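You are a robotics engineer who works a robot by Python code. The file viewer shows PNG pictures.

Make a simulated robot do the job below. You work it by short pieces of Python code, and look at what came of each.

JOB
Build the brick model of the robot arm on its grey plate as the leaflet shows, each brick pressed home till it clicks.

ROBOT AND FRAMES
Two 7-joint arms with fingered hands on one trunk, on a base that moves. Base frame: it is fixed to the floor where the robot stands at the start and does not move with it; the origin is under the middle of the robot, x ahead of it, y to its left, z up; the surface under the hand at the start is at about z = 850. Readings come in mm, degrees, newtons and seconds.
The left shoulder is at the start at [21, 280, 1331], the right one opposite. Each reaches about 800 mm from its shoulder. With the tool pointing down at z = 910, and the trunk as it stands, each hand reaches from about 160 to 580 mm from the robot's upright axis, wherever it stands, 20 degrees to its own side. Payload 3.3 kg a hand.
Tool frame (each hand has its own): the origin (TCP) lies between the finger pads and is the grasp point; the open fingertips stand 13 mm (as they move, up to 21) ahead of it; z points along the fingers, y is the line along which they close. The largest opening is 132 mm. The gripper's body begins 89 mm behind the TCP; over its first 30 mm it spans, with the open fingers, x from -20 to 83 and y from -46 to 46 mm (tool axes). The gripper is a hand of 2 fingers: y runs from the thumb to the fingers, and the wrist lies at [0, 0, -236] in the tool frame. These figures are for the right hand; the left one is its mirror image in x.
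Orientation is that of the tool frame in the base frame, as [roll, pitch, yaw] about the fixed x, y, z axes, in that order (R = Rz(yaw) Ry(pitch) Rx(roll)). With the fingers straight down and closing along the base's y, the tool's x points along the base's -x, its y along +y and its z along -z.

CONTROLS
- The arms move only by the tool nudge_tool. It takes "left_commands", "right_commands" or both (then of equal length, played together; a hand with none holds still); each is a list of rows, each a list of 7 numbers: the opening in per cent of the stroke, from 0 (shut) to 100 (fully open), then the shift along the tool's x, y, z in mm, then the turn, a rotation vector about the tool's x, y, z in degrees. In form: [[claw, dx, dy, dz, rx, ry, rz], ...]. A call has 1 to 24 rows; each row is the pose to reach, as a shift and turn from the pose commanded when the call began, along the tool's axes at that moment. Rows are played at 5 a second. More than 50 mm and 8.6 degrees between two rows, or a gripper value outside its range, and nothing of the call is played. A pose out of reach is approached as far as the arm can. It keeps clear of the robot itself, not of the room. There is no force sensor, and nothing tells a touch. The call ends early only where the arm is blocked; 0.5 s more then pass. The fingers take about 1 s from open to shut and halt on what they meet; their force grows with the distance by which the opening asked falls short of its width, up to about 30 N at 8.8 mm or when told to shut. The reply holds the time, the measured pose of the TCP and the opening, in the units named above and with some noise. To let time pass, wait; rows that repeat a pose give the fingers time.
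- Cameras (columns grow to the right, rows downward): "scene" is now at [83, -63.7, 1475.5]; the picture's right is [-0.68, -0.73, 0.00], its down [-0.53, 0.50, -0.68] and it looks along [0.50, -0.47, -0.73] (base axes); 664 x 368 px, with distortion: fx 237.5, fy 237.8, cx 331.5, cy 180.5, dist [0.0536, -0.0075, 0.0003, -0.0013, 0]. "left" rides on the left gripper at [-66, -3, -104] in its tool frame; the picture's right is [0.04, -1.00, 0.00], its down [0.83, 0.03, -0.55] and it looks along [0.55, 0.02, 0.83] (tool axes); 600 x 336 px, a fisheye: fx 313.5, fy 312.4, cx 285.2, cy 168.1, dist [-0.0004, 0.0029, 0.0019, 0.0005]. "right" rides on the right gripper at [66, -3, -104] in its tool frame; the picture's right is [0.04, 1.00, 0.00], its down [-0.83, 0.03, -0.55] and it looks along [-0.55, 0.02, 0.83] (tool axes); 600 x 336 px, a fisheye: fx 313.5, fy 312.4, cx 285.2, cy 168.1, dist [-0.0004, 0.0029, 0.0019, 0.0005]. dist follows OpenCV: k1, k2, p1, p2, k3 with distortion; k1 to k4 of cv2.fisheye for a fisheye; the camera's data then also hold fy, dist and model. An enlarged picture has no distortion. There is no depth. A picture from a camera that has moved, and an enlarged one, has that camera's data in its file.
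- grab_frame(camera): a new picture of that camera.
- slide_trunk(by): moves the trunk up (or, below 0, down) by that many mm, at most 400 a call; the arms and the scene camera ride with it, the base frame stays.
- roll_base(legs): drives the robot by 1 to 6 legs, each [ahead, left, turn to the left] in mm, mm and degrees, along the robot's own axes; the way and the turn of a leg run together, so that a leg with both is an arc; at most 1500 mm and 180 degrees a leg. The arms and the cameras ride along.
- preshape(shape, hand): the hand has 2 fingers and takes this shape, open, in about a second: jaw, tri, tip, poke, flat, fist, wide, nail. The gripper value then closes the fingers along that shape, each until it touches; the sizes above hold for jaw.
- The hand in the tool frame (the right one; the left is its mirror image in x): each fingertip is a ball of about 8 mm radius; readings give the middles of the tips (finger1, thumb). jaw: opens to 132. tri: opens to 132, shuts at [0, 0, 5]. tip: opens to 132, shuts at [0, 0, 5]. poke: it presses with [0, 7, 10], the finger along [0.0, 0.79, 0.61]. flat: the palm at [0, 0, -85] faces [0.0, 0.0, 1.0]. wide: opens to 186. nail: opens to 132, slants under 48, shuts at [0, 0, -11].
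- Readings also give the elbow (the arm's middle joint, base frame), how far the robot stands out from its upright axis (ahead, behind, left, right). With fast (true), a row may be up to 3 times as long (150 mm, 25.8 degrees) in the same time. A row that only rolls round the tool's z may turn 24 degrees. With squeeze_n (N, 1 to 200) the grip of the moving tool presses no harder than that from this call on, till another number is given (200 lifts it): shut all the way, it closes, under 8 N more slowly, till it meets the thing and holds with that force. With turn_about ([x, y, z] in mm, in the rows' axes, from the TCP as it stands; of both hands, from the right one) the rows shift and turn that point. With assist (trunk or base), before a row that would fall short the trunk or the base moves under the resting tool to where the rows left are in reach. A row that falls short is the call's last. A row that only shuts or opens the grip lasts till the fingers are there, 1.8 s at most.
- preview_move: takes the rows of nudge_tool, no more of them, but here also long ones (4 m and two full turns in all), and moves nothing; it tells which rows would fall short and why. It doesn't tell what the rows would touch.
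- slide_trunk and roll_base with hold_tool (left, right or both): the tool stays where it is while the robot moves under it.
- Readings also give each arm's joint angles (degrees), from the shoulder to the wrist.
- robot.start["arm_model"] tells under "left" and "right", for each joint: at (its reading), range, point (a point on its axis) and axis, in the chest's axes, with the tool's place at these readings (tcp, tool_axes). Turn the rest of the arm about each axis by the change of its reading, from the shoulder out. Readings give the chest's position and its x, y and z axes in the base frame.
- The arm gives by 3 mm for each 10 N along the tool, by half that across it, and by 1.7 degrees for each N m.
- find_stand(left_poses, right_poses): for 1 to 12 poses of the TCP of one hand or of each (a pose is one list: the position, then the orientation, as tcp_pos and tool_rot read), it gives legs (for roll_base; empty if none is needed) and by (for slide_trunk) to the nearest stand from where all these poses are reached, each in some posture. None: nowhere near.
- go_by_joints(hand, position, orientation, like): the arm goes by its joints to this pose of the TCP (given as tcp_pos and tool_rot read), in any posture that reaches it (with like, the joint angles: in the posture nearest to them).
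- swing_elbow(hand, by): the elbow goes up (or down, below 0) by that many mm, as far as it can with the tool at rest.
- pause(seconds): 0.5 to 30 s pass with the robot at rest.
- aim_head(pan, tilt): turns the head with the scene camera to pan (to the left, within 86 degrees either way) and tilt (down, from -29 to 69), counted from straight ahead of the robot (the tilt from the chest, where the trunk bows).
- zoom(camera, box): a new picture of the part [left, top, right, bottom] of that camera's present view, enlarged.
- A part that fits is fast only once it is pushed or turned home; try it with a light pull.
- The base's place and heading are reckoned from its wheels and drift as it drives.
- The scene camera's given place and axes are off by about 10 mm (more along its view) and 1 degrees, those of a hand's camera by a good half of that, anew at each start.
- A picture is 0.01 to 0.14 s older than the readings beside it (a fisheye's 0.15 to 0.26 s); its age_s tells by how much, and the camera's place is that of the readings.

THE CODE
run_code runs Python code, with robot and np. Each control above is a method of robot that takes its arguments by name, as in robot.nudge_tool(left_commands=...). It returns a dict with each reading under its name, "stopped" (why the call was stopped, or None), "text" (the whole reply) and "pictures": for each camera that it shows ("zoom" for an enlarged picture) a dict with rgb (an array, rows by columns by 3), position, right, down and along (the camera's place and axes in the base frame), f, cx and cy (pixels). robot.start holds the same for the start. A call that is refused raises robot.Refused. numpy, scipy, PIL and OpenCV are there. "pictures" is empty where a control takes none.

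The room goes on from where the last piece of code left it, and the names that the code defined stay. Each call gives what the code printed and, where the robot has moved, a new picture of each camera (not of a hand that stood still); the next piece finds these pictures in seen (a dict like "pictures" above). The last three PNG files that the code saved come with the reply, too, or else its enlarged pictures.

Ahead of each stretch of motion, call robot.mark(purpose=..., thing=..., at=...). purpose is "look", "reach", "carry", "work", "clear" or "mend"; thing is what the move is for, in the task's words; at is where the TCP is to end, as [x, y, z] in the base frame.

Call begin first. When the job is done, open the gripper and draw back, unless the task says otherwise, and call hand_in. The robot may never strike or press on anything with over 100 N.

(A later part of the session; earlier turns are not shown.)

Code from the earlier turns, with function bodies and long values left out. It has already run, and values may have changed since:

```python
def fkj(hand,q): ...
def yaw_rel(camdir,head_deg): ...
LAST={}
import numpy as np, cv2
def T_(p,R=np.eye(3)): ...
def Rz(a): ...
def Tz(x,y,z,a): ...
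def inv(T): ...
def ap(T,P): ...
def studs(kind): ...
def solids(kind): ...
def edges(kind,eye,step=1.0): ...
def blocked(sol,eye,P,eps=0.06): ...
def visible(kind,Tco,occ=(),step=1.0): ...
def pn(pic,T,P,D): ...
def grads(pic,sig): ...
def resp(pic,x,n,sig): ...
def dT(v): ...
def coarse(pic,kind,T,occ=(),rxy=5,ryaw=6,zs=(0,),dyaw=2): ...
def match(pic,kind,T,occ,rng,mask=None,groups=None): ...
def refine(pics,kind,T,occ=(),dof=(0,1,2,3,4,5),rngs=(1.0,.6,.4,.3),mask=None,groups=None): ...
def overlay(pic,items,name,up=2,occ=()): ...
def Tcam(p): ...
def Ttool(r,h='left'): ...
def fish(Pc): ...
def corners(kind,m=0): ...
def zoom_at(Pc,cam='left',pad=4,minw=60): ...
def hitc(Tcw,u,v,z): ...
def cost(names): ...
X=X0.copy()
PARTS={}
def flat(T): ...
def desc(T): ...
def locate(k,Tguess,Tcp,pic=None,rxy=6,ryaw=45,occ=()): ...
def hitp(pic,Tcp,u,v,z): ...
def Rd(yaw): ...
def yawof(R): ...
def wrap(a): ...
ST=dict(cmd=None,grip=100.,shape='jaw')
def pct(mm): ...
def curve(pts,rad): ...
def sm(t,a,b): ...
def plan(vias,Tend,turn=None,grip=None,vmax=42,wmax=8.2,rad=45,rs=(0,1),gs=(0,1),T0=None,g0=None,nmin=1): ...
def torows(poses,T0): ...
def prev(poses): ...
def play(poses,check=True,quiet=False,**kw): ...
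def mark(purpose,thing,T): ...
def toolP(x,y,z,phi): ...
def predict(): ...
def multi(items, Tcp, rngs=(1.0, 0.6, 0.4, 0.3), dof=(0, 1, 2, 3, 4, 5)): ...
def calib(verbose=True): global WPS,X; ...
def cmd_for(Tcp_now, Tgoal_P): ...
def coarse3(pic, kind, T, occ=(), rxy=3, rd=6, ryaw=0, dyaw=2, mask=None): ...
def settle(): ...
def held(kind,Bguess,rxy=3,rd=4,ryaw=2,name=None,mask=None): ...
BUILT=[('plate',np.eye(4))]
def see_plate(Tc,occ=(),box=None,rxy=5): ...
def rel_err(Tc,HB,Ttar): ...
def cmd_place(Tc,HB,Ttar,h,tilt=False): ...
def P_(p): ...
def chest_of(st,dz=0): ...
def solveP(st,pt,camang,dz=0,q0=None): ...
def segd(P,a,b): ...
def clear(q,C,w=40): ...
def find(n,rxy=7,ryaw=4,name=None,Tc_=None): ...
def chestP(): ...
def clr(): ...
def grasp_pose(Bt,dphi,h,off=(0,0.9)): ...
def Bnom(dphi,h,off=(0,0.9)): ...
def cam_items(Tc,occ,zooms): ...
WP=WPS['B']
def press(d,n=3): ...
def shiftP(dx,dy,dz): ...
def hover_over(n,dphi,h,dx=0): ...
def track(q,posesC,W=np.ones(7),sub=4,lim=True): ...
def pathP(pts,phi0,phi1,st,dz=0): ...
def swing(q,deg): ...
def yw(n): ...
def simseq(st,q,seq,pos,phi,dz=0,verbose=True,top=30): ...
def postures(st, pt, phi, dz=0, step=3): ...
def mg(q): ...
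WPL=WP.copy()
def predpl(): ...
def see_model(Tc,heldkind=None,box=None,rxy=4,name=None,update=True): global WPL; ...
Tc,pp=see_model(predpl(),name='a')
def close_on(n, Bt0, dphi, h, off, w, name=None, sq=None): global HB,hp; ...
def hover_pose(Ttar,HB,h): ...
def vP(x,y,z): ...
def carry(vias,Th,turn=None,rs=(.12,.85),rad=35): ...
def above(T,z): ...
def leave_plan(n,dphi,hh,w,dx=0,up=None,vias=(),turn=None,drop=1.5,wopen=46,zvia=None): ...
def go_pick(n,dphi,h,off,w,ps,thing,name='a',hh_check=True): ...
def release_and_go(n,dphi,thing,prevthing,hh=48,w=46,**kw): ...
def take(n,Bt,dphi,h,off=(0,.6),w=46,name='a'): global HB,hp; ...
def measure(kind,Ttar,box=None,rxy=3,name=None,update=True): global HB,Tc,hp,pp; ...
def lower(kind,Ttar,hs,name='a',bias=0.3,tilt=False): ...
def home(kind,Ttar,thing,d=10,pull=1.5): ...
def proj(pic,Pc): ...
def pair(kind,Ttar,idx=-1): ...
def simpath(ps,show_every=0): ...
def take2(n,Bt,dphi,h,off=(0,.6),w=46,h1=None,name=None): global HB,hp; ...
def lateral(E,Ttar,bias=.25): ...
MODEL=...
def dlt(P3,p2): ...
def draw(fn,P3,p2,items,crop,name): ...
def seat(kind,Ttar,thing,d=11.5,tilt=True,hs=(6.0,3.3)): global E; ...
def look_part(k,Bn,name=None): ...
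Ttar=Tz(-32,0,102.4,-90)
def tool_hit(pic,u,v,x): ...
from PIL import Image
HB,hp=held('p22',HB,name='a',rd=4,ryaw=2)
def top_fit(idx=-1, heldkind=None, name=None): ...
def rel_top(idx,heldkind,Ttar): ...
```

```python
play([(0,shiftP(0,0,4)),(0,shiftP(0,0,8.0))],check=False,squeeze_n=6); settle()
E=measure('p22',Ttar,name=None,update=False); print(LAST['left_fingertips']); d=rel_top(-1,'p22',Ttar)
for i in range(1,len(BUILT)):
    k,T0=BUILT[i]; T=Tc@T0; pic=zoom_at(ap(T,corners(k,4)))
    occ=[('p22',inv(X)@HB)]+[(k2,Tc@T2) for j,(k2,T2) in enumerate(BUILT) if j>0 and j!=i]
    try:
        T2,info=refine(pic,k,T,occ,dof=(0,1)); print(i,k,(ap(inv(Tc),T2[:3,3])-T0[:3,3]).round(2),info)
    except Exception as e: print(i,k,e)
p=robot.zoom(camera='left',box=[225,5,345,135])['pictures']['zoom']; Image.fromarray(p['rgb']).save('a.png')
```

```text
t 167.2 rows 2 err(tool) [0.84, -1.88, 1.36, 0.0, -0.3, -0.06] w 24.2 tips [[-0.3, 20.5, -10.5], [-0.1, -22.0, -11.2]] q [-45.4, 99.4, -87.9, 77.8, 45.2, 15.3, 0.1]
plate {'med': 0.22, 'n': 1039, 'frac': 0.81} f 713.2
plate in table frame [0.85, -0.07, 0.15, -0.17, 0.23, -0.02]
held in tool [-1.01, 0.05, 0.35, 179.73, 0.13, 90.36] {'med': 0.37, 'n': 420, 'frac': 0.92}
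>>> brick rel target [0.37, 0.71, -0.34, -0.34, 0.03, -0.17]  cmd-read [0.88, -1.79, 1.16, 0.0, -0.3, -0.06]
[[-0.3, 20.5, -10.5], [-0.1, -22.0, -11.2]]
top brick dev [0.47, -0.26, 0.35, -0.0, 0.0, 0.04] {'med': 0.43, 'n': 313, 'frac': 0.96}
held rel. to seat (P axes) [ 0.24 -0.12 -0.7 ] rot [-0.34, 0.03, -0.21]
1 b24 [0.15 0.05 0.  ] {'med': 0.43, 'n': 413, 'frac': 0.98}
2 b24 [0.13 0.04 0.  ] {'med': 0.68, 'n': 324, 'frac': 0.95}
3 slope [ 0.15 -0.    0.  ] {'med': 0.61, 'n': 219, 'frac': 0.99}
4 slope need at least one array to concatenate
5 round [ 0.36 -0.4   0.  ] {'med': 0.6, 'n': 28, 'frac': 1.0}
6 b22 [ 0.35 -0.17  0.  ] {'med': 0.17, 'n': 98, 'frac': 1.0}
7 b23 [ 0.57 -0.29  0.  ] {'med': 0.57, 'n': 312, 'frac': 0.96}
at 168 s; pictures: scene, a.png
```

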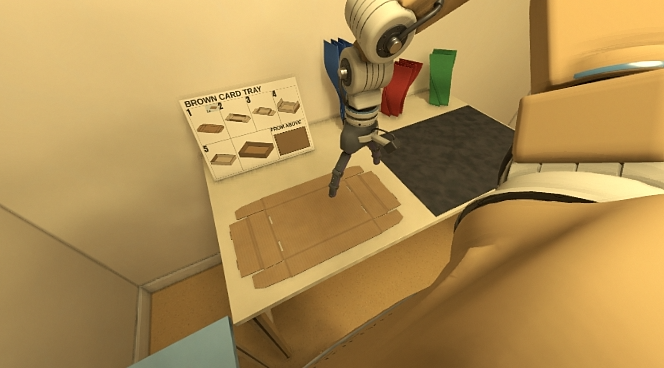

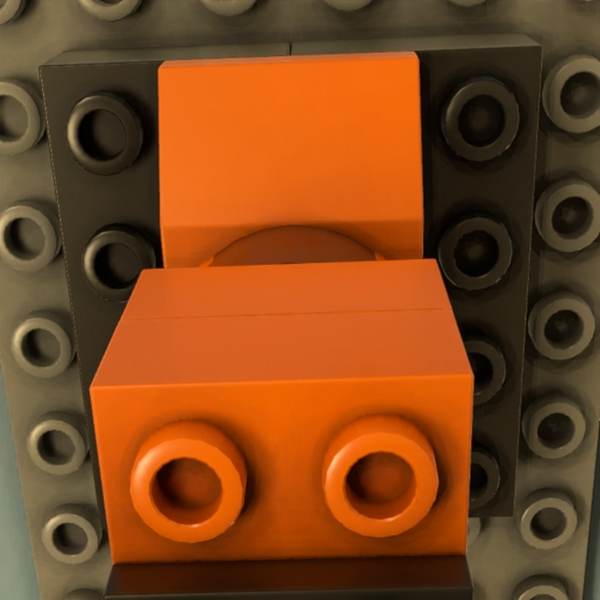

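```python
BUILT.append(('p22',Ttar.copy()))
print({n:np.round(desc(T),1).tolist() for n,(k,T) in PARTS.items()})
def simseq(q,T0,legs,verbose=True):
    Ci=inv(WP@chestP()); C=chestP()
    for name,vias,Te,turn in legs:
        ps=plan(vias,Te,turn=turn,T0=T0,g0=0,rs=(.12,.88),rad=30)
        o=track(q,[Ci@T for g,T in ps],sub=2); q=o[-1][0]; T0=Te
        cl=[clear(qq,C) for qq,_ in o]; lf=min(cl,key=lambda s:int(s.split(',')[0].split()[-1])); wl=min(cl,key=lambda s:int(s.split()[-1]))
        if verbose: print('%-8s rows %d q %s maxerr %.1f | %s |%s'%(name,len(ps),q.round().astype(int).tolist(),max(e for _,e in o),lf.split(',')[0],wl.split(',')[1]))
    return q,T0
q0=np.array(LAST['left_joint angles']); T0=ST['cmd']
for sgn in (-1,1):
    print('sign',sgn)
    A=hover_over('br1',90*sgn,19); B=toolP(48,0,26,180); Cc=hover_over('br2',90*sgn,19); D=toolP(48,0,44,180); Ew=hover_over('white',90*sgn,19); F=toolP(48,0,63,180); G=hover_over('blue',180,0); H=toolP(48,0,64,180)
    simseq(q0,T0,[('br1',[above(T0,140),above(A,90)],A,sgn*90+8.6),('pl',[above(A,70),above(B,70)],B,sgn*90-8.6),
      ('br2',[above(B,75),vP(0,-200,80),above(Cc,75)],Cc,-sgn*90-11),('pl',[above(Cc,70),vP(0,-200,80),above(D,80)],D,sgn*90+11),
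      ('white',[above(D,85),vP(30,-130,85),above(Ew,75)],Ew,-sgn*90+4),('pl',[above(Ew,70),vP(30,-130,95),above(F,95)],F,sgn*90-4),
      ('blue',[above(F,100),vP(20,-130,100),above(G,70)],G,-22),('pl',[above(G,60),vP(20,-130,100),above(H,100)],H,22)])
```

```text
{'o28': [-65.4, -95.1, 0.0, 0.0, 0.0, 1.2], 'br1': [-36.8, -173.3, 0.0, 0.0, 0.0, 8.6], 'white': [-137.0, -224.8, 0.0, 0.0, 0.0, 4.3], 'blue': [-143.6, -346.3, 0.0, 0.0, 0.0, -22.3], 'tile': [-204.0, 5.3, 0.0, 0.0, 0.0, 22.8], 's4': [-142.4, 9.8, 0.0, 0.0, 0.0, 17.7], 'oA': [229.0, -46.8, -0.0, 0.0, 0.0, -46.1], 'oB': [201.7, 30.2, 0.0, 0.0, 0.0, 9.1], 'r1': [312.3, -7.8, 0.0, 0.0, 0.0, -26.8], 'one': [265.4, 52.6, 0.0, 0.0, 0.0, 19.5], 'br2': [-32.9, -321.2, 0.0, 0.0, 0.0, -11.5], 's1': [45.2, -328.3, 0.0, 0.0, 0.0, 178.7]}
sign -1
br1      rows 14 q [-48, 85, -79, 102, 37, -13, -108] maxerr 0.0 | leaflet f2 95 | wall f2 38
pl       rows 16 q [-65, 103, -52, 84, 29, 10, -171] maxerr 42.4 | leaflet f2 84 | wall f1 32
br2      rows 13 q [-59, 66, -72, 116, 50, -30, -158] maxerr 33.5 | leaflet f2 51 | wall f1 32
pl       rows 13 q [-62, 103, -54, 81, 28, 15, -172] maxerr 31.4 | leaflet f2 50 | wall f1 31
white    rows 16 q [-60, 69, -80, 87, 51, -8, -117] maxerr 26.3 | leaflet f2 54 | wall f1 31
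pl       rows 16 q [-66, 106, -56, 83, 33, 14, -171] maxerr 21.2 | leaflet f2 53 | wall f1 31
blue     rows 14 q [-66, 75, -39, 128, -22, -54, -171] maxerr 177.8 | leaflet cam 3 | wall f1 32
pl       rows 14 q [-26, 85, -70, 134, -58, -97, -133] maxerr 193.0 | leaflet cam -2 | wall upper 133
sign 1
br1      rows 16 q [-36, 85, -91, 102, 39, -13, 73] maxerr 0.0 | leaflet f1 85 | wall f2 38
pl       rows 14 q [-24, 94, -74, 79, 9, 14, 168] maxerr 0.0 | leaflet cam 55 | wall f1 37
br2      rows 17 q [-39, 67, -98, 115, 59, -32, 26] maxerr 0.0 | leaflet cam 24 | wall f1 37
pl       rows 17 q [-25, 98, -76, 83, 12, 14, 169] maxerr 0.0 | leaflet cam 24 | wall f1 37
white    rows 14 q [-43, 69, -105, 85, 59, -13, 69] maxerr 0.0 | leaflet cam 20 | wall f1 37
pl       rows 14 q [-26, 101, -78, 86, 14, 14, 171] maxerr 0.0 | leaflet cam 19 | wall f1 37
blue     rows 14 q [-43, 51, -109, 85, 67, -25, 119] maxerr 0.0 | leaflet cam 24 | wall f1 37
pl       rows 14 q [-23, 102, -80, 86, 13, 14, 170] maxerr 0.0 | leaflet cam 26 | wall f1 37
at 168 s; pictures: none, as the robot has not moved
```

```python
T0=shiftP(0,0,-1)
mark('clear','black 2x2 plate',T_([0,0,30])@T0)
play([(pct(46),T0),(pct(48),T_([0,0,6])@T0),(pct(52),T_([0,0,24])@T0)],check=False,squeeze_n=200)
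r=robot.preshape(shape='jaw',hand='left'); LAST.update({k:v for k,v in r.items() if k!='pictures'}); ST['grip']=100; ST['shape']='jaw'
print(LAST['left_grip_width'],LAST['left_fingertips'])
Tc,pp=see_model(predpl(),name='a')
Th=hover_over('br1',90,48)
ps=plan([vP(-34,-70,140),above(Th,85)],Th,turn=98.6,grip=pct(46),gs=(0,.6),rs=(.15,.9),rad=30)
o=simpath(ps,2)
```

```text
t 169.5 rows 3 err(tool) [0.53, 0.97, 0.46, 0.0, -0.3, -0.06] w 50.9 tips [[-0.5, 34.7, -7.8], [0.1, -35.4, -8.9]] q [-46.1, 102.5, -91.9, 80.6, 50.0, 14.7, 1.1]
125.0 [[0.1, 74.0, 5.6], [0.6, -73.0, 4.8]]
plate {'med': 0.21, 'n': 1402, 'frac': 0.96} f 773.6
plate in table frame [0.27, -1.03, -0.28, 0.17, 0.03, -0.03]
     [-30.  -7. 128.] [-46, 103, -92, 83, 50, 14, 0] 0.0 leaflet hand 160, wall f2 44
     [-32. -33. 133.] [-47, 105, -93, 91, 51, 10, -1] 0.0 leaflet hand 147, wall f2 69
     [-33. -61. 136.] [-46, 106, -96, 98, 52, 6, 9] 0.0 leaflet hand 134, wall f2 100
     [-35. -88. 130.] [-45, 105, -97, 103, 52, 2, 19] 0.0 leaflet f1 119, wall upper 123
     [ -36. -114.  117.] [-44, 103, -97, 107, 51, -2, 30] 0.0 leaflet f1 104, wall upper 124
     [ -36. -139.  103.] [-43, 100, -97, 110, 50, -6, 41] 0.0 leaflet f1 94, wall upper 125
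     [ -37. -162.   88.] [-41, 96, -97, 112, 49, -10, 53] 0.0 leaflet f1 88, wall upper 128
     [ -38. -173.   62.] [-39, 92, -95, 109, 46, -13, 68] 0.0 leaflet f1 91, wall upper 132
     [ -38. -173.   48.] [-38, 90, -94, 107, 44, -13, 71] 0.0 leaflet f1 94, wall upper 135
at 170 s; pictures: scene, left, a.png
```

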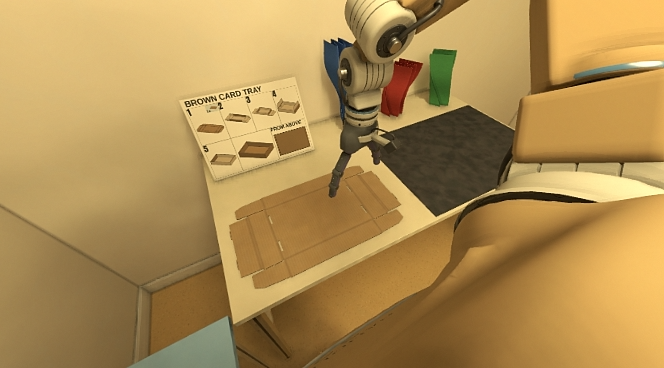

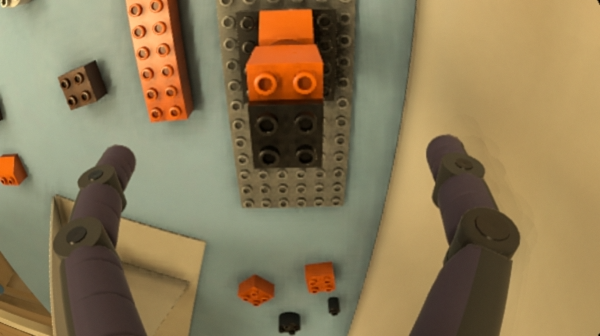

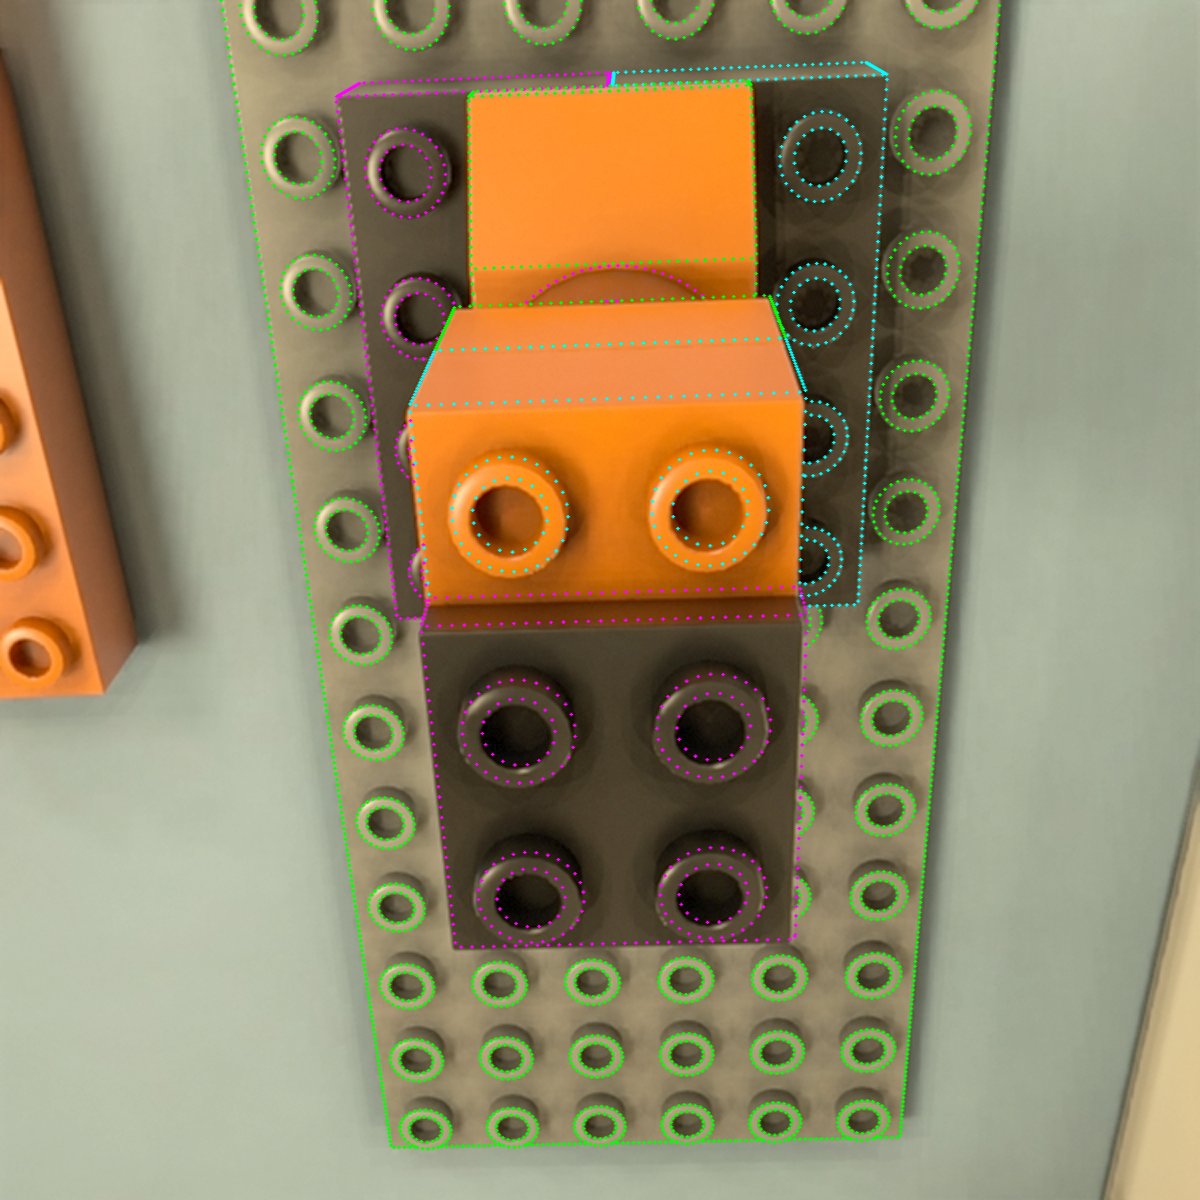

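```python
ps=plan([above(ST['cmd'],160),vP(-34,-85,155),above(Th,85)],Th,turn=98.6,grip=pct(46),gs=(.1,.65),rs=(.15,.92),rad=22)
print([( (inv(WP)@T)[:3,3].round().tolist(),round(g*1.32)) for g,T in ps[:9]])
mark('reach','brown 2x2 brick',hover_over('br1',90,19.8)); play(ps); settle(); clr()
T,pic=find('br1',rxy=5,ryaw=4,name='b'); Bt=X@T; print('in tool',desc(Bt))
```

```text
[([-30.0, -2.0, 134.0], 132), ([-30.0, -3.0, 148.0], 128), ([-31.0, -17.0, 158.0], 118), ([-32.0, -35.0, 158.0], 109), ([-32.0, -52.0, 157.0], 99), ([-33.0, -70.0, 156.0], 89), ([-34.0, -87.0, 151.0], 79), ([-35.0, -102.0, 141.0], 69), ([-35.0, -116.0, 130.0], 60)]
t 174.0 rows 16 err(tool) [-1.4, 1.91, -0.18, -0.2, 0.1, -0.11] w 45.7 tips [[-0.6, 29.9, 5.5], [-0.1, -31.2, 3.6]] q [-35.7, 88.8, -97.5, 106.0, 44.9, -12.5, 71.4]
leaflet f1 95, wall upper 137 elbow [ 77. -94. 499.]
br1 [-35.45, -171.99, 0.72, 0.0, 0.0, 8.17] moved [1.4 1.3 0.7] {'med': 0.33, 'n': 540, 'frac': 0.98}
in tool [2.56, 0.55, 47.76, 179.9, -0.2, 90.39]
at 175 s; pictures: scene, left, b.png
```

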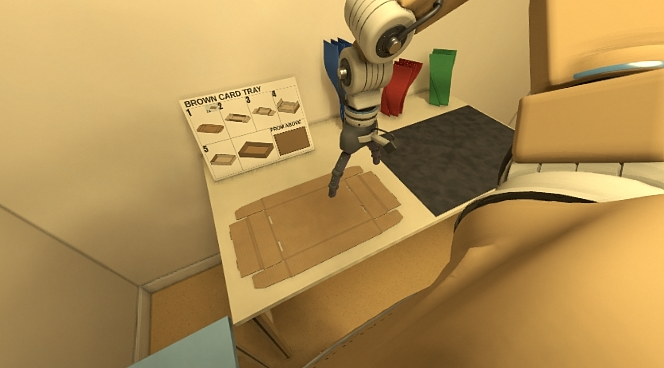

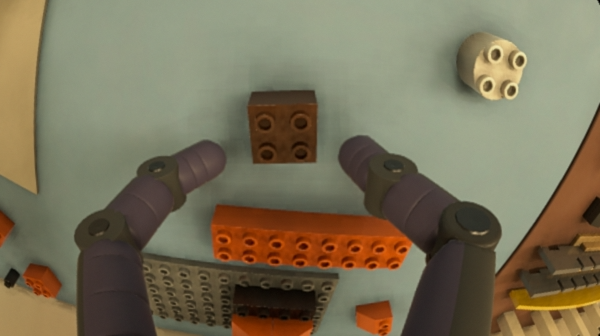

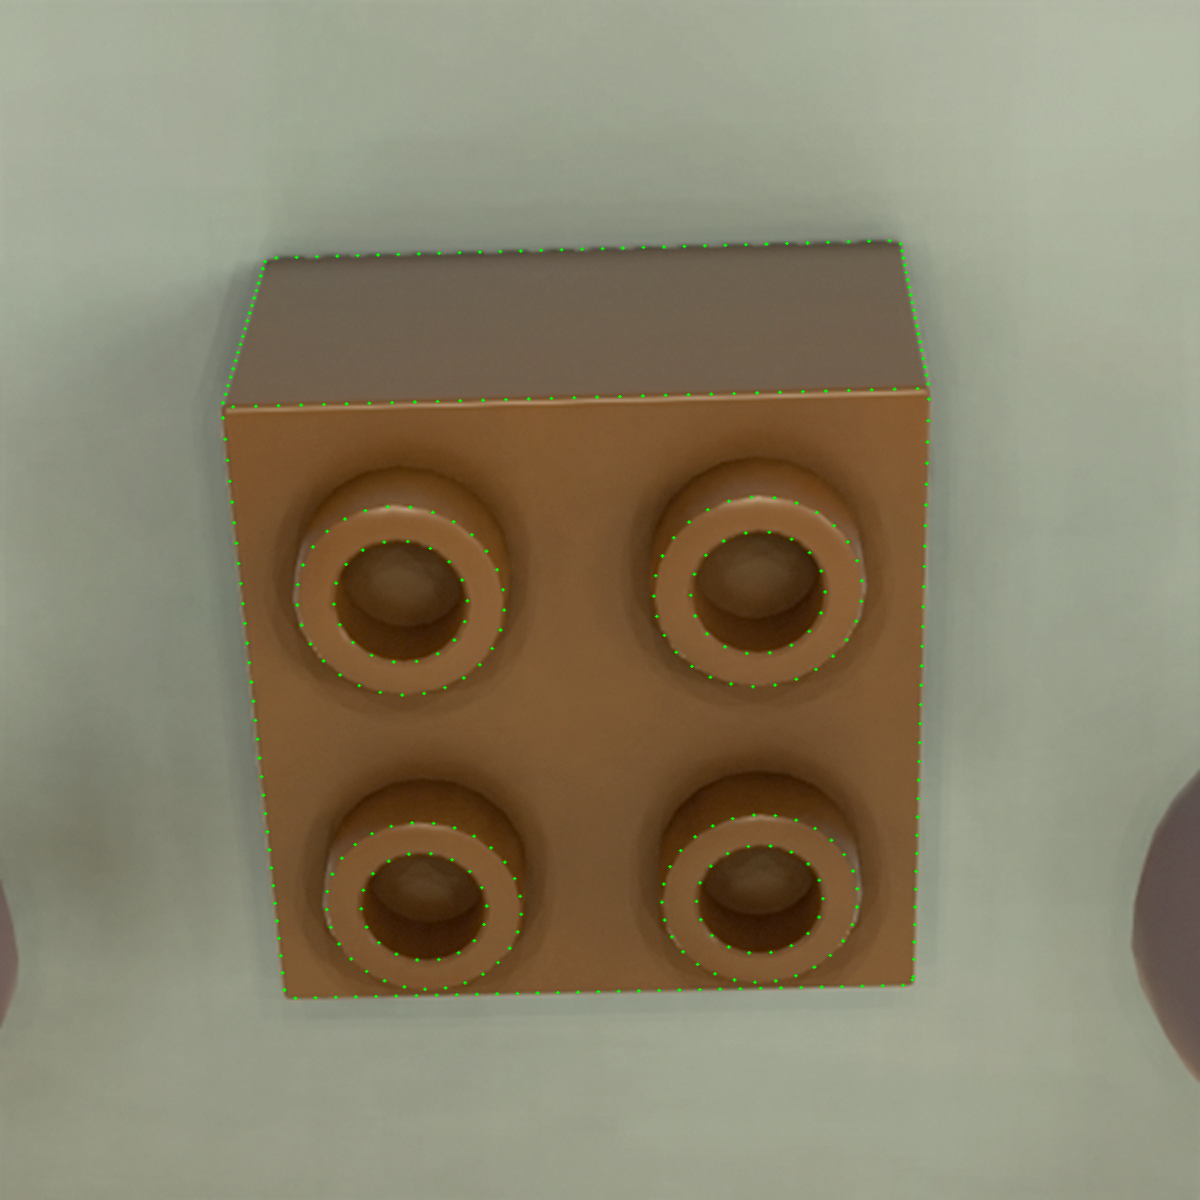

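```python
def modelpts():
    P=[]
    for k,T in BUILT[1:]:
        c=ap(T,corners(k,0)); lo,hi=c.min(0),c.max(0)
        g=np.stack(np.meshgrid(*[np.linspace(lo[i],hi[i],max(2,int((hi[i]-lo[i])/6)+1)) for i in range(3)]),-1).reshape(-1,3); P.append(g)
    return np.vstack(P)
def model_clear(ps,heldkind=None,skip_end=0,skip_start=0):
    MP=ap(WPL,modelpts()); out=[]
    for i,(g,T) in enumerate(ps):
        if i<skip_start or i>=len(ps)-skip_end: continue
        t=lambda *v: ap(T,np.array(v,float)); w=max(g*1.32,31 if heldkind else 0)
        m=max(52,52+(w-40)*.3)
        segs=dict(hand=(t(0,0,-236),t(0,0,-130),48),cam=(t(0,0,-130),t(-70,0,-108),22),f1=(t(0,38,-89),t(0,m,-35),14),f2=(t(0,-38,-89),t(0,-m,-35),14),f1b=(t(0,m,-35),t(0,w/2+8,5),10),f2b=(t(0,-m,-35),t(0,-w/2-8,5),10))
        c={k:segd(MP,a,b)-r for k,(a,b,r) in segs.items()}
        if heldkind:
            cc=corners(heldkind,0); lo,hi=cc.min(0),cc.max(0); Q=ap(inv(T@HB),MP); c['held']=np.linalg.norm(np.maximum(np.maximum(lo-Q,Q-hi),0),axis=1).min()
        k=min(c,key=c.get); out.append('%s %d'%(k,c[k]))
    print('model clearance:',', '.join(out))
def check(ps,heldkind=None):
    o=simpath(ps); C=chestP(); cl=[clear(qq,C) for qq,_ in o]
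    lf=min(cl,key=lambda s:int(s.split(',')[0].split()[-1])); wl=min(cl,key=lambda s:int(s.split()[-1]))
    print('rows',len(ps),'end q',o[-1][0].round().astype(int).tolist(),'maxerr %.1f'%max(e for _,e in o),'|',lf.split(',')[0],'|',wl.split(',')[1],'|',prev(ps).split('\n')[0]); model_clear(ps,heldkind)
take('br1',Bt,90,19.8); assert 22<LAST['left_grip_width']<32
PARTS.pop('br1'); Ttar=Tz(48,0,6.4,90); Th=hover_pose(Ttar,HB,9); print(desc(inv(WP)@Th))
ps=plan([above(ST['cmd'],70),vP(35,-70,72),above(Th,62)],Th,turn=81,rs=(.12,.85),rad=30); check(ps,'b22')
```

```text
t 176.7 rows 4 err(tool) [0.84, 1.73, -1.04, -0.2, -0.1, 0.0] w 28.9 tips [[0.3, 21.5, 3.7], [-0.1, -19.9, 4.4]] q [-33.6, 85.2, -95.4, 100.4, 40.4, -12.0, 73.3]
held in tool [-0.75, 1.9, 19.61, -179.77, 0.06, 90.09] {'med': 0.46, 'n': 518, 'frac': 0.95}
width 28.9
[47.53, -2.96, 35.01, 180.0, 0.0, -179.94]
rows 14 end q [-21, 96, -79, 81, 10, 14, 168] maxerr 0.0 | leaflet cam 41 |  wall f1 39 | every row is in reach
model clearance: hand 112, hand 117, held 111, held 96, held 80, held 66, held 55, held 50, held 47, held 44, held 44, hand 46, hand 37, hand 33
at 177 s; pictures: scene, left, a.png
```

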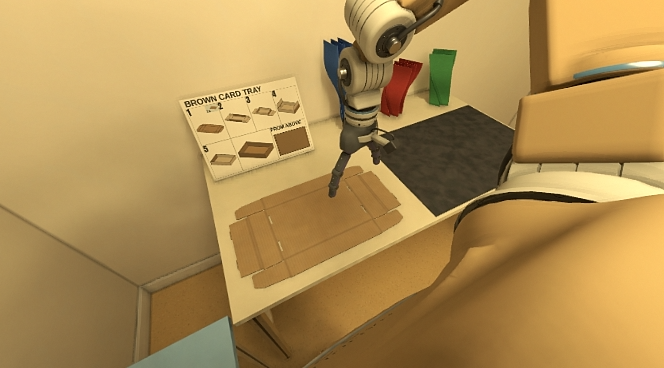

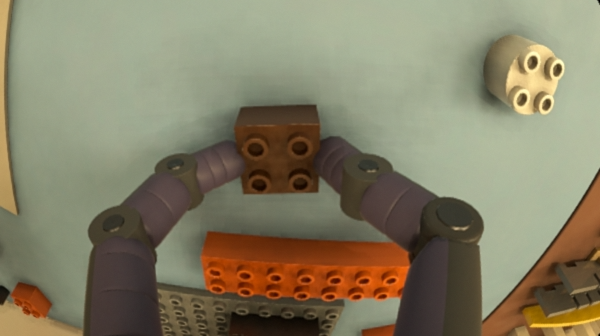

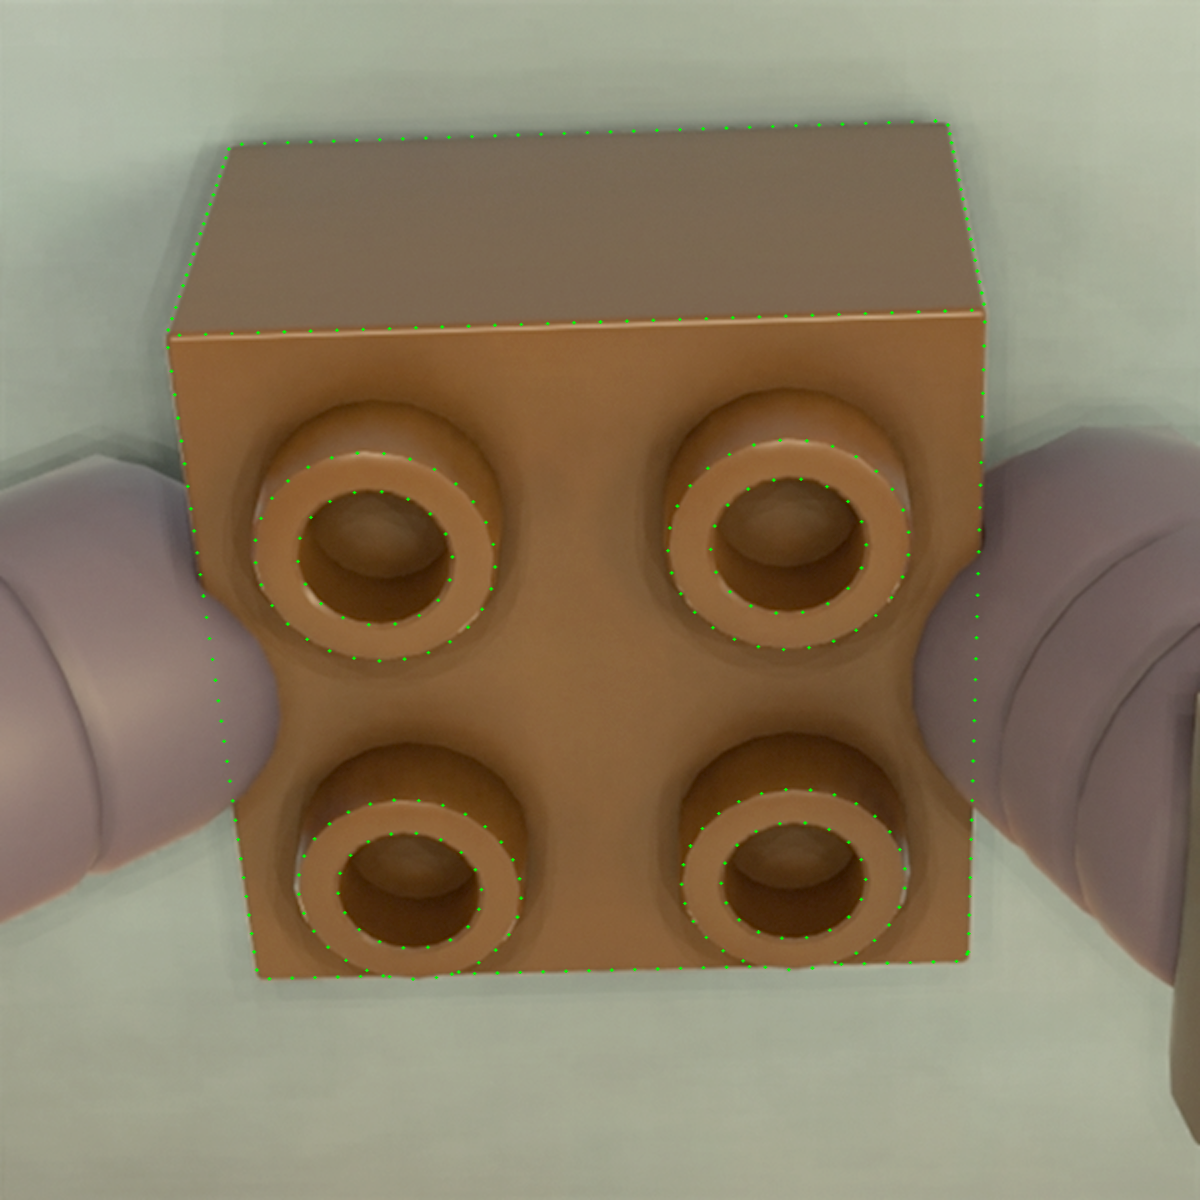

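```python
def go(ps):
    play(ps); r=robot.pause(seconds=0.8); LAST.update({k:v for k,v in r.items() if k!='pictures'}); clr()
mark('carry','brown 2x2 brick',Th); go(ps)
E=measure('b22',Ttar,name='a',rxy=5)
```

```text
t 180.4 rows 14 err(tool) [-0.3, 0.19, 0.43, 0.2, -0.2, -0.01] w 28.9 tips [[0.3, 21.5, 3.7], [-0.1, -19.9, 4.4]] q [-20.6, 95.9, -80.1, 81.2, 11.4, 14.2, 168.6]
leaflet wrist 106, wall f1 41 elbow [103. -85. 521.]
plate {'med': 0.27, 'n': 1473, 'frac': 0.85} f 557.5
plate in table frame [1.57, 2.33, -0.69, 0.09, -0.03, -0.2]
held in tool [-0.68, 1.97, 19.73, -179.69, 0.11, 90.18] {'med': 0.45, 'n': 512, 'frac': 0.94}
>>> brick rel target [-3.62, 0.73, 8.82, 0.24, 0.07, -0.01]  cmd-read [-0.58, -0.45, 0.73, 0.1, -0.1, 0.09]
at 181 s; pictures: scene, left, a.png
```

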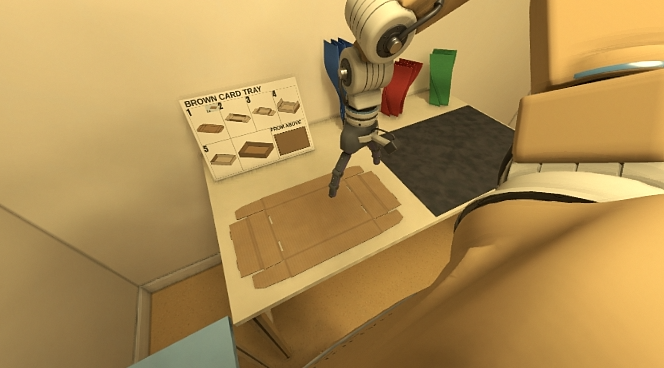

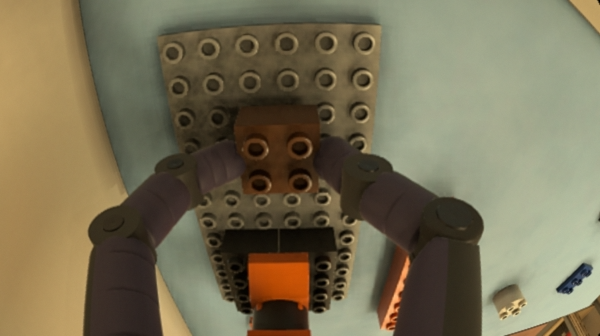

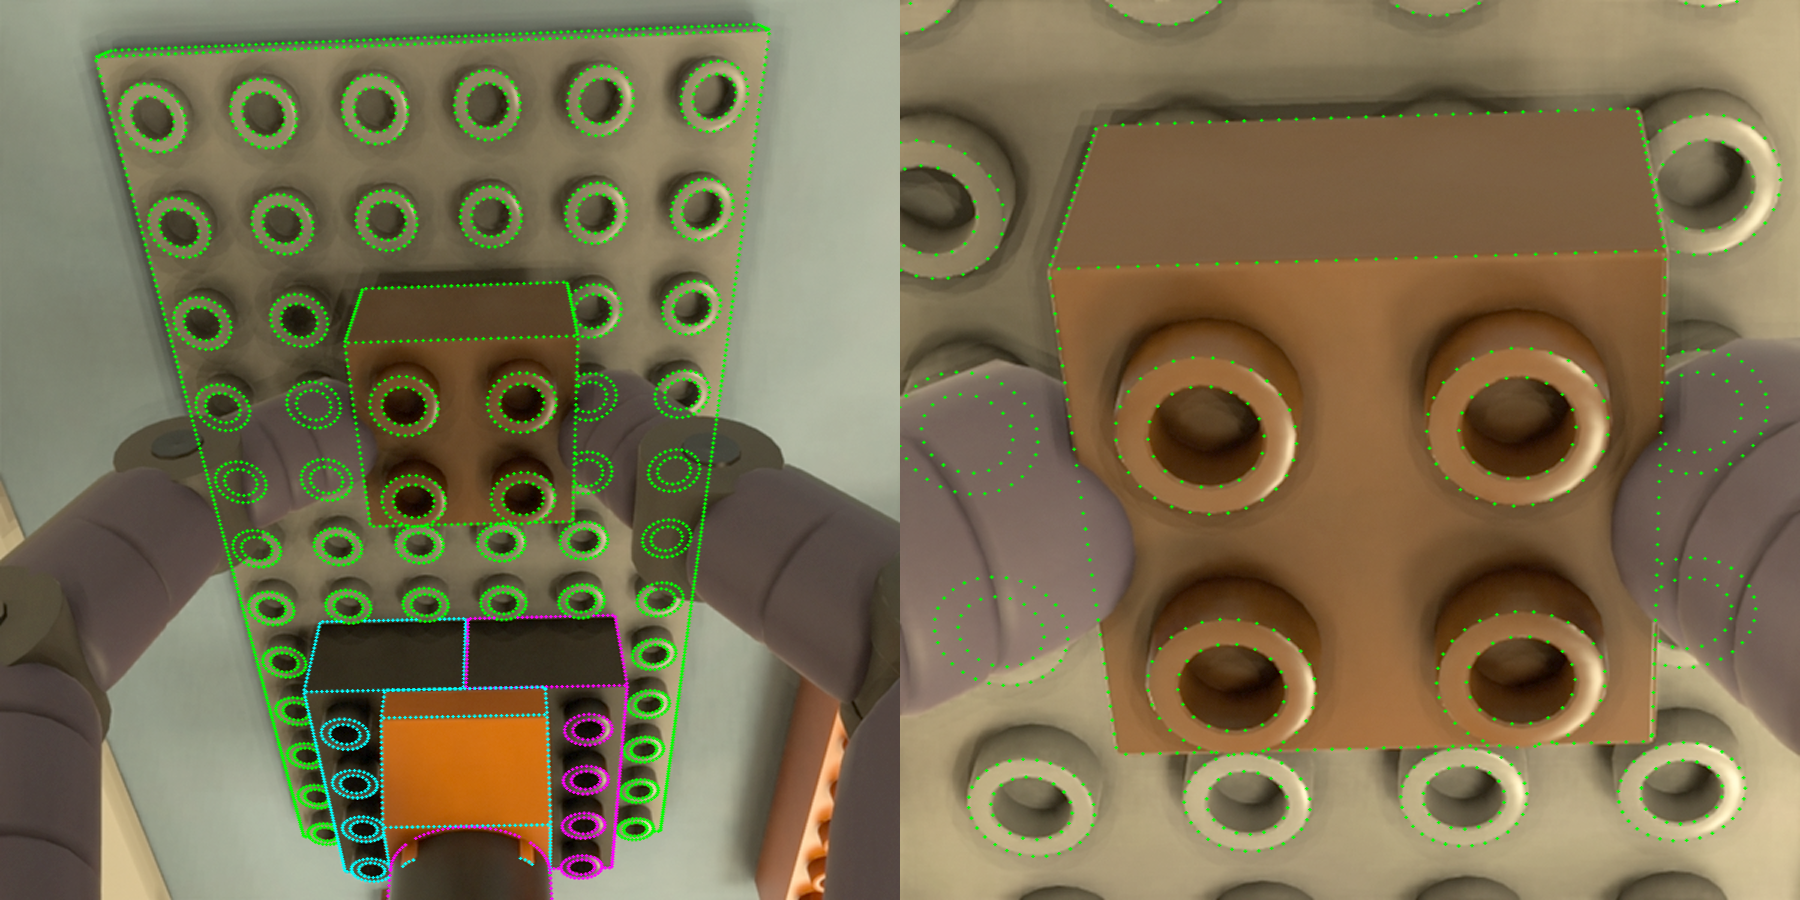

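```python
print([(m[0],)+tuple(np.round(desc(x),1).tolist() if isinstance(x,np.ndarray) and x.shape==(4,4) else x for x in m[1:]) for m in MODEL])
seat('b22',Ttar,'brown 2x2 brick',hs=(6.5,3.3))
```

```text
[('plate', [0.0, 0.0, 0.0, 0.0, 0.0, 0.0]), ('b24', [-48.0, 16.0, 6.4, 0.0, 0.0, 0.0]), ('b24', [-48.0, -16.0, 6.4, 0.0, 0.0, 0.0]), ('slope', [-64.0, 0.0, 25.6, 0.0, 0.0, 180.0]), ('slope', [-32.0, 0.0, 25.6, 0.0, 0.0, 0.0]), ('round', [-48.0, 0.0, 44.8, 0.0, 0.0, 0.0]), ('b22', [-48.0, 0.0, 64.0, 0.0, 0.0, 0.0]), ('b23', [-40.0, 0.0, 83.2, 0.0, 0.0, 0.0]), ('p22', [-32.0, 0.0, 102.4, 0.0, 0.0, 0.0]), ('b22', [48.0, 0.0, 6.4, 0.0, 0.0, 0.0]), ('b22', [48.0, 0.0, 25.6, 0.0, 0.0, 0.0]), ('round', [48.0, 0.0, 44.8, 0.0, 0.0, 0.0]), ('p23', [40.0, 0.0, 64.0, 0.0, 0.0, 0.0]), ('round', [48.0, 0.0, 70.4, 0.0, 0.0, 0.0]), ('b22', [48.0, 0.0, 89.6, 0.0, 0.0, 0.0]), ('b28', [0.0, 0.0, 108.8, 0.0, 0.0, 0.0]), ('slope', [-48.0, 0.0, 128.0, 0.0, 0.0, 180.0]), ('b22', [-16.0, 0.0, 128.0, 0.0, 0.0, 0.0]), ('slope', [16.0, 0.0, 128.0, 0.0, 0.0, 0.0]), ('one', [56.0, -8.0, 128.0, 0.0, 0.0, 0.0]), ('tile', [-16.0, 0.0, 147.2, 0.0, 0.0, 0.0])]
t 181.9 rows 2 err(tool) [0.14, -2.14, -1.4, 0.27, 0.04, 0.11] w 28.9 tips [[0.3, 21.5, 3.7], [-0.1, -19.9, 4.4]] q [-20.4, 94.7, -79.6, 79.4, 10.6, 14.9, 168.3]
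plate {'med': 0.27, 'n': 1523, 'frac': 0.86} f 542.6
plate in table frame [0.95, 1.23, 0.9, 0.08, -0.01, -0.2]
held in tool [-0.67, 1.99, 19.75, -179.69, 0.17, 90.27] {'med': 0.41, 'n': 511, 'frac': 0.94}
>>> brick rel target [-0.38, 0.5, 4.11, 0.22, 0.01, -0.11]  cmd-read [0.13, -1.91, -1.7, 0.17, 0.14, 0.11]
lateral 0.4513854792699506
t 183.3 rows 3 err(tool) [-0.23, -0.67, -6.3, 0.07, 0.34, 0.01] w 29.6 tips [[0.3, 21.5, 3.7], [0.1, -19.7, 2.6]] q [-20.0, 93.2, -79.0, 77.7, 9.5, 15.2, 167.8]
plate {'med': 0.29, 'n': 1559, 'frac': 0.87} f 535.5
plate in table frame [1.07, 2.04, -0.24, 0.02, 0.07, -0.17]
held in tool [-0.88, 2.07, 18.45, 179.83, 0.12, 90.3] {'med': 0.5, 'n': 517, 'frac': 0.96}
>>> brick rel target [0.13, 0.15, -0.28, -0.14, -0.1, -0.06]  cmd-read [-0.23, -0.67, -6.3, 0.07, 0.34, 0.01]
t 184.6 rows 2 err(tool) [-0.09, 0.36, -0.01, 0.17, 0.14, 0.01] w 29.6 tips [[0.3, 21.5, 3.7], [-0.4, -20.2, 4.1]] q [-20.2, 94.1, -79.4, 78.8, 10.2, 14.9, 168.1]
plate {'med': 0.27, 'n': 1558, 'frac': 0.87} f 540.2
plate in table frame [1.03, 3.13, 1.15, -0.05, -0.73, -0.17]
held in tool [-1.12, 2.04, 19.24, 179.27, 0.14, 90.25] {'med': 0.48, 'n': 511, 'frac': 0.94}
>>> brick rel target [0.1, 0.1, -0.12, -0.11, -0.09, -0.02]  cmd-read [0.17, 0.46, -0.11, 0.17, 0.14, 0.01]
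PULLED
at 185 s; pictures: scene, left, a.png, b.png
```

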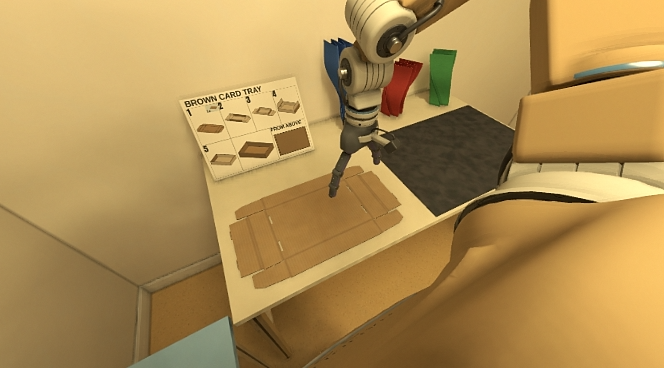

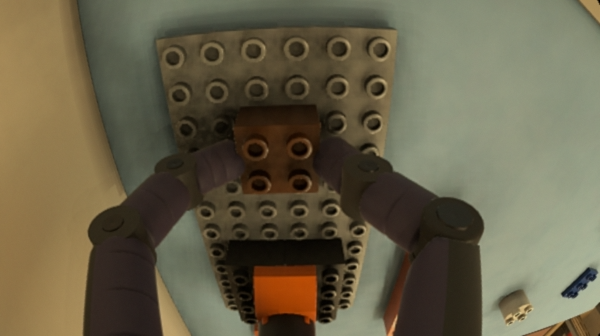

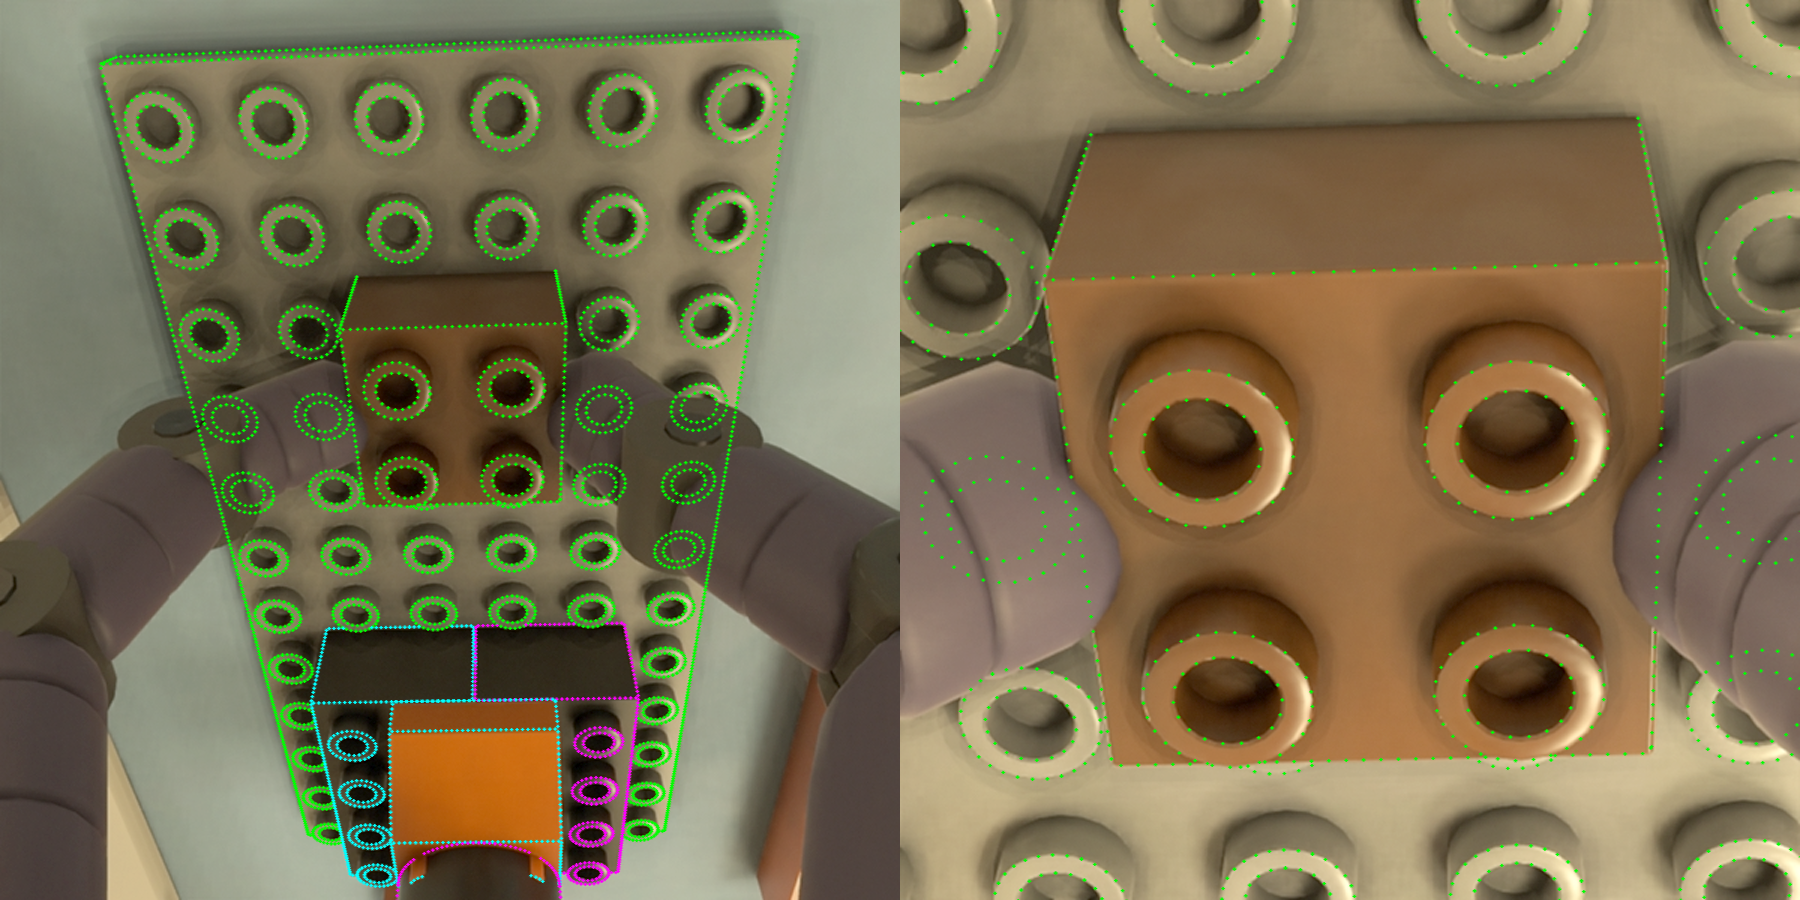

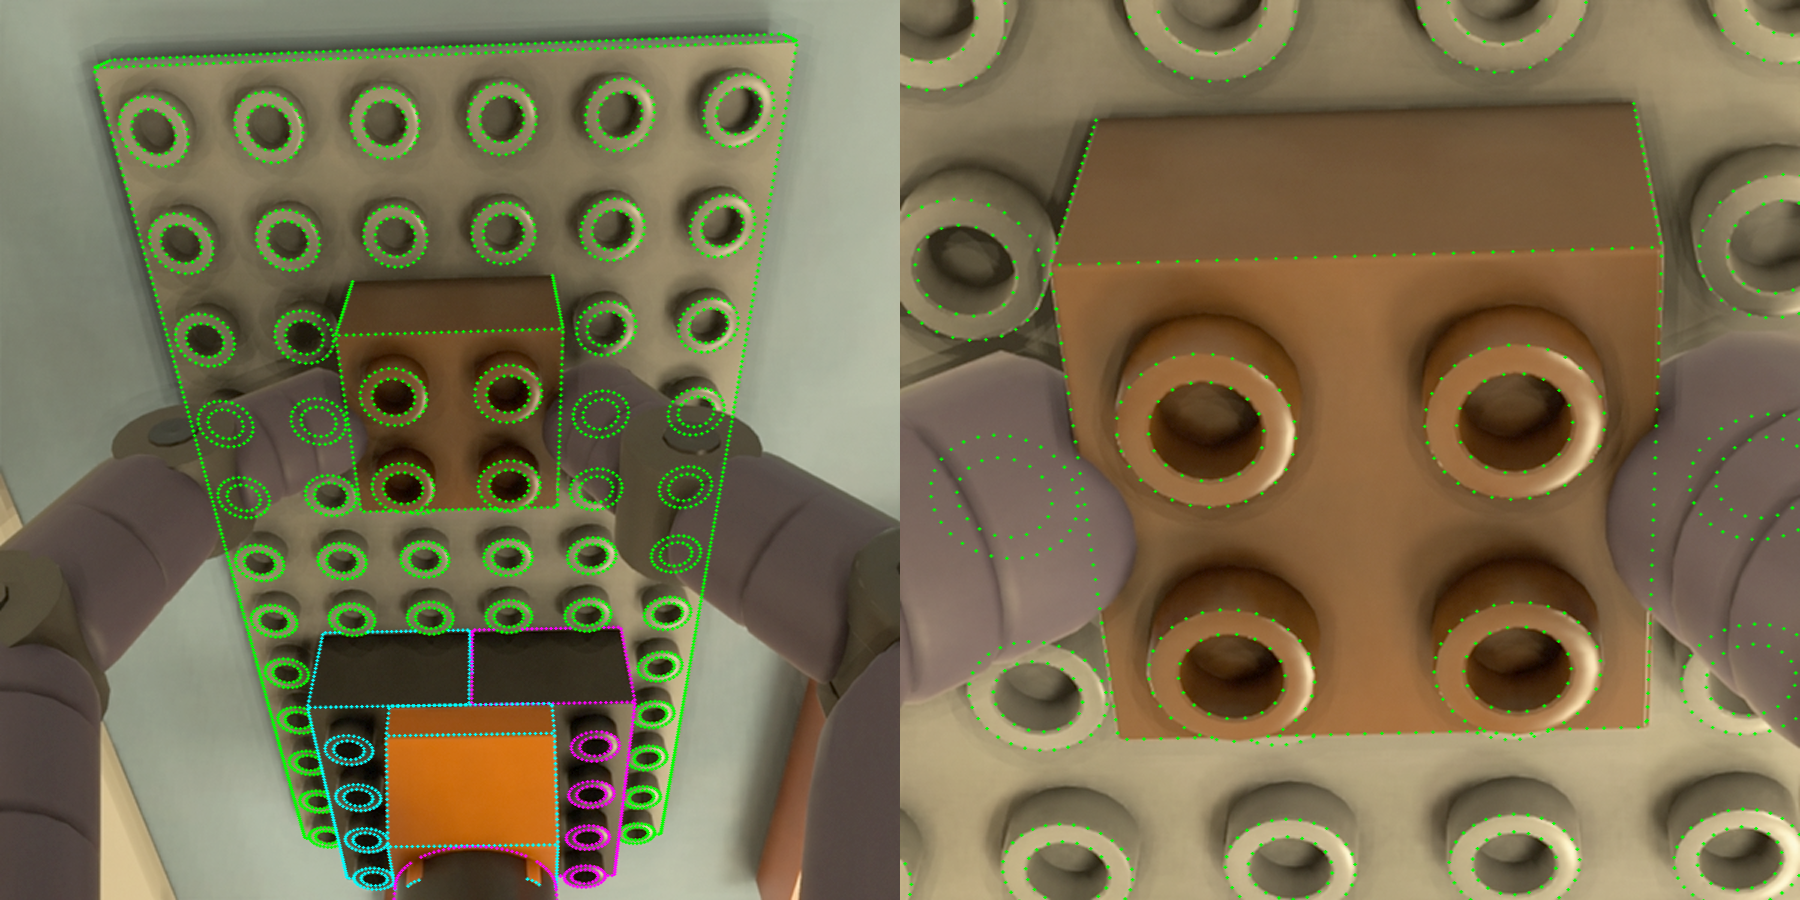

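```python
BUILT.append(('b22',Ttar.copy()))
for dphi,turn in ((180,-11.5),(90,-101.5)):
    ps=leave_plan('br2',dphi,48,46,up=66,vias=[vP(30,-70,72),vP(-45,-170,75)],zvia=72,turn=turn); check(ps)
```

```text
br2 rows 14 predicted end q [ -36.   69. -108.  121.   69.  -32.  111.] maxerr 0.0 leaflet f1 109, wall upper 181 | every row is in reach
rows 14 end q [-36, 69, -108, 121, 69, -32, 111] maxerr 0.0 | leaflet cam 57 |  wall f1 36 | every row is in reach
model clearance: f1b -7, f1b 4, f1b 4, f1b 19, f1b 25, f1 25, f1 37, f1 67, f1 102, f1 141, f1 180, f1 215, f1 233, f1 231
br2 rows 19 predicted end q [ -39.   69. -105.  121.   67.  -31.   21.] maxerr 0.0 leaflet f1 101, wall upper 181 | every row is in reach
rows 19 end q [-39, 69, -105, 121, 67, -31, 21] maxerr 0.0 | leaflet cam 47 |  wall f1 36 | every row is in reach
model clearance: f1b -7, f1b 4, f1b 3, f1b 12, f1b 22, f1b 25, f1b 37, f1 46, f1 57, f1 75, f1 98, f1 128, f1b 160, hand 189, hand 213, hand 237, hand 260, hand 267, hand 265
at 185 s; pictures: scene
```

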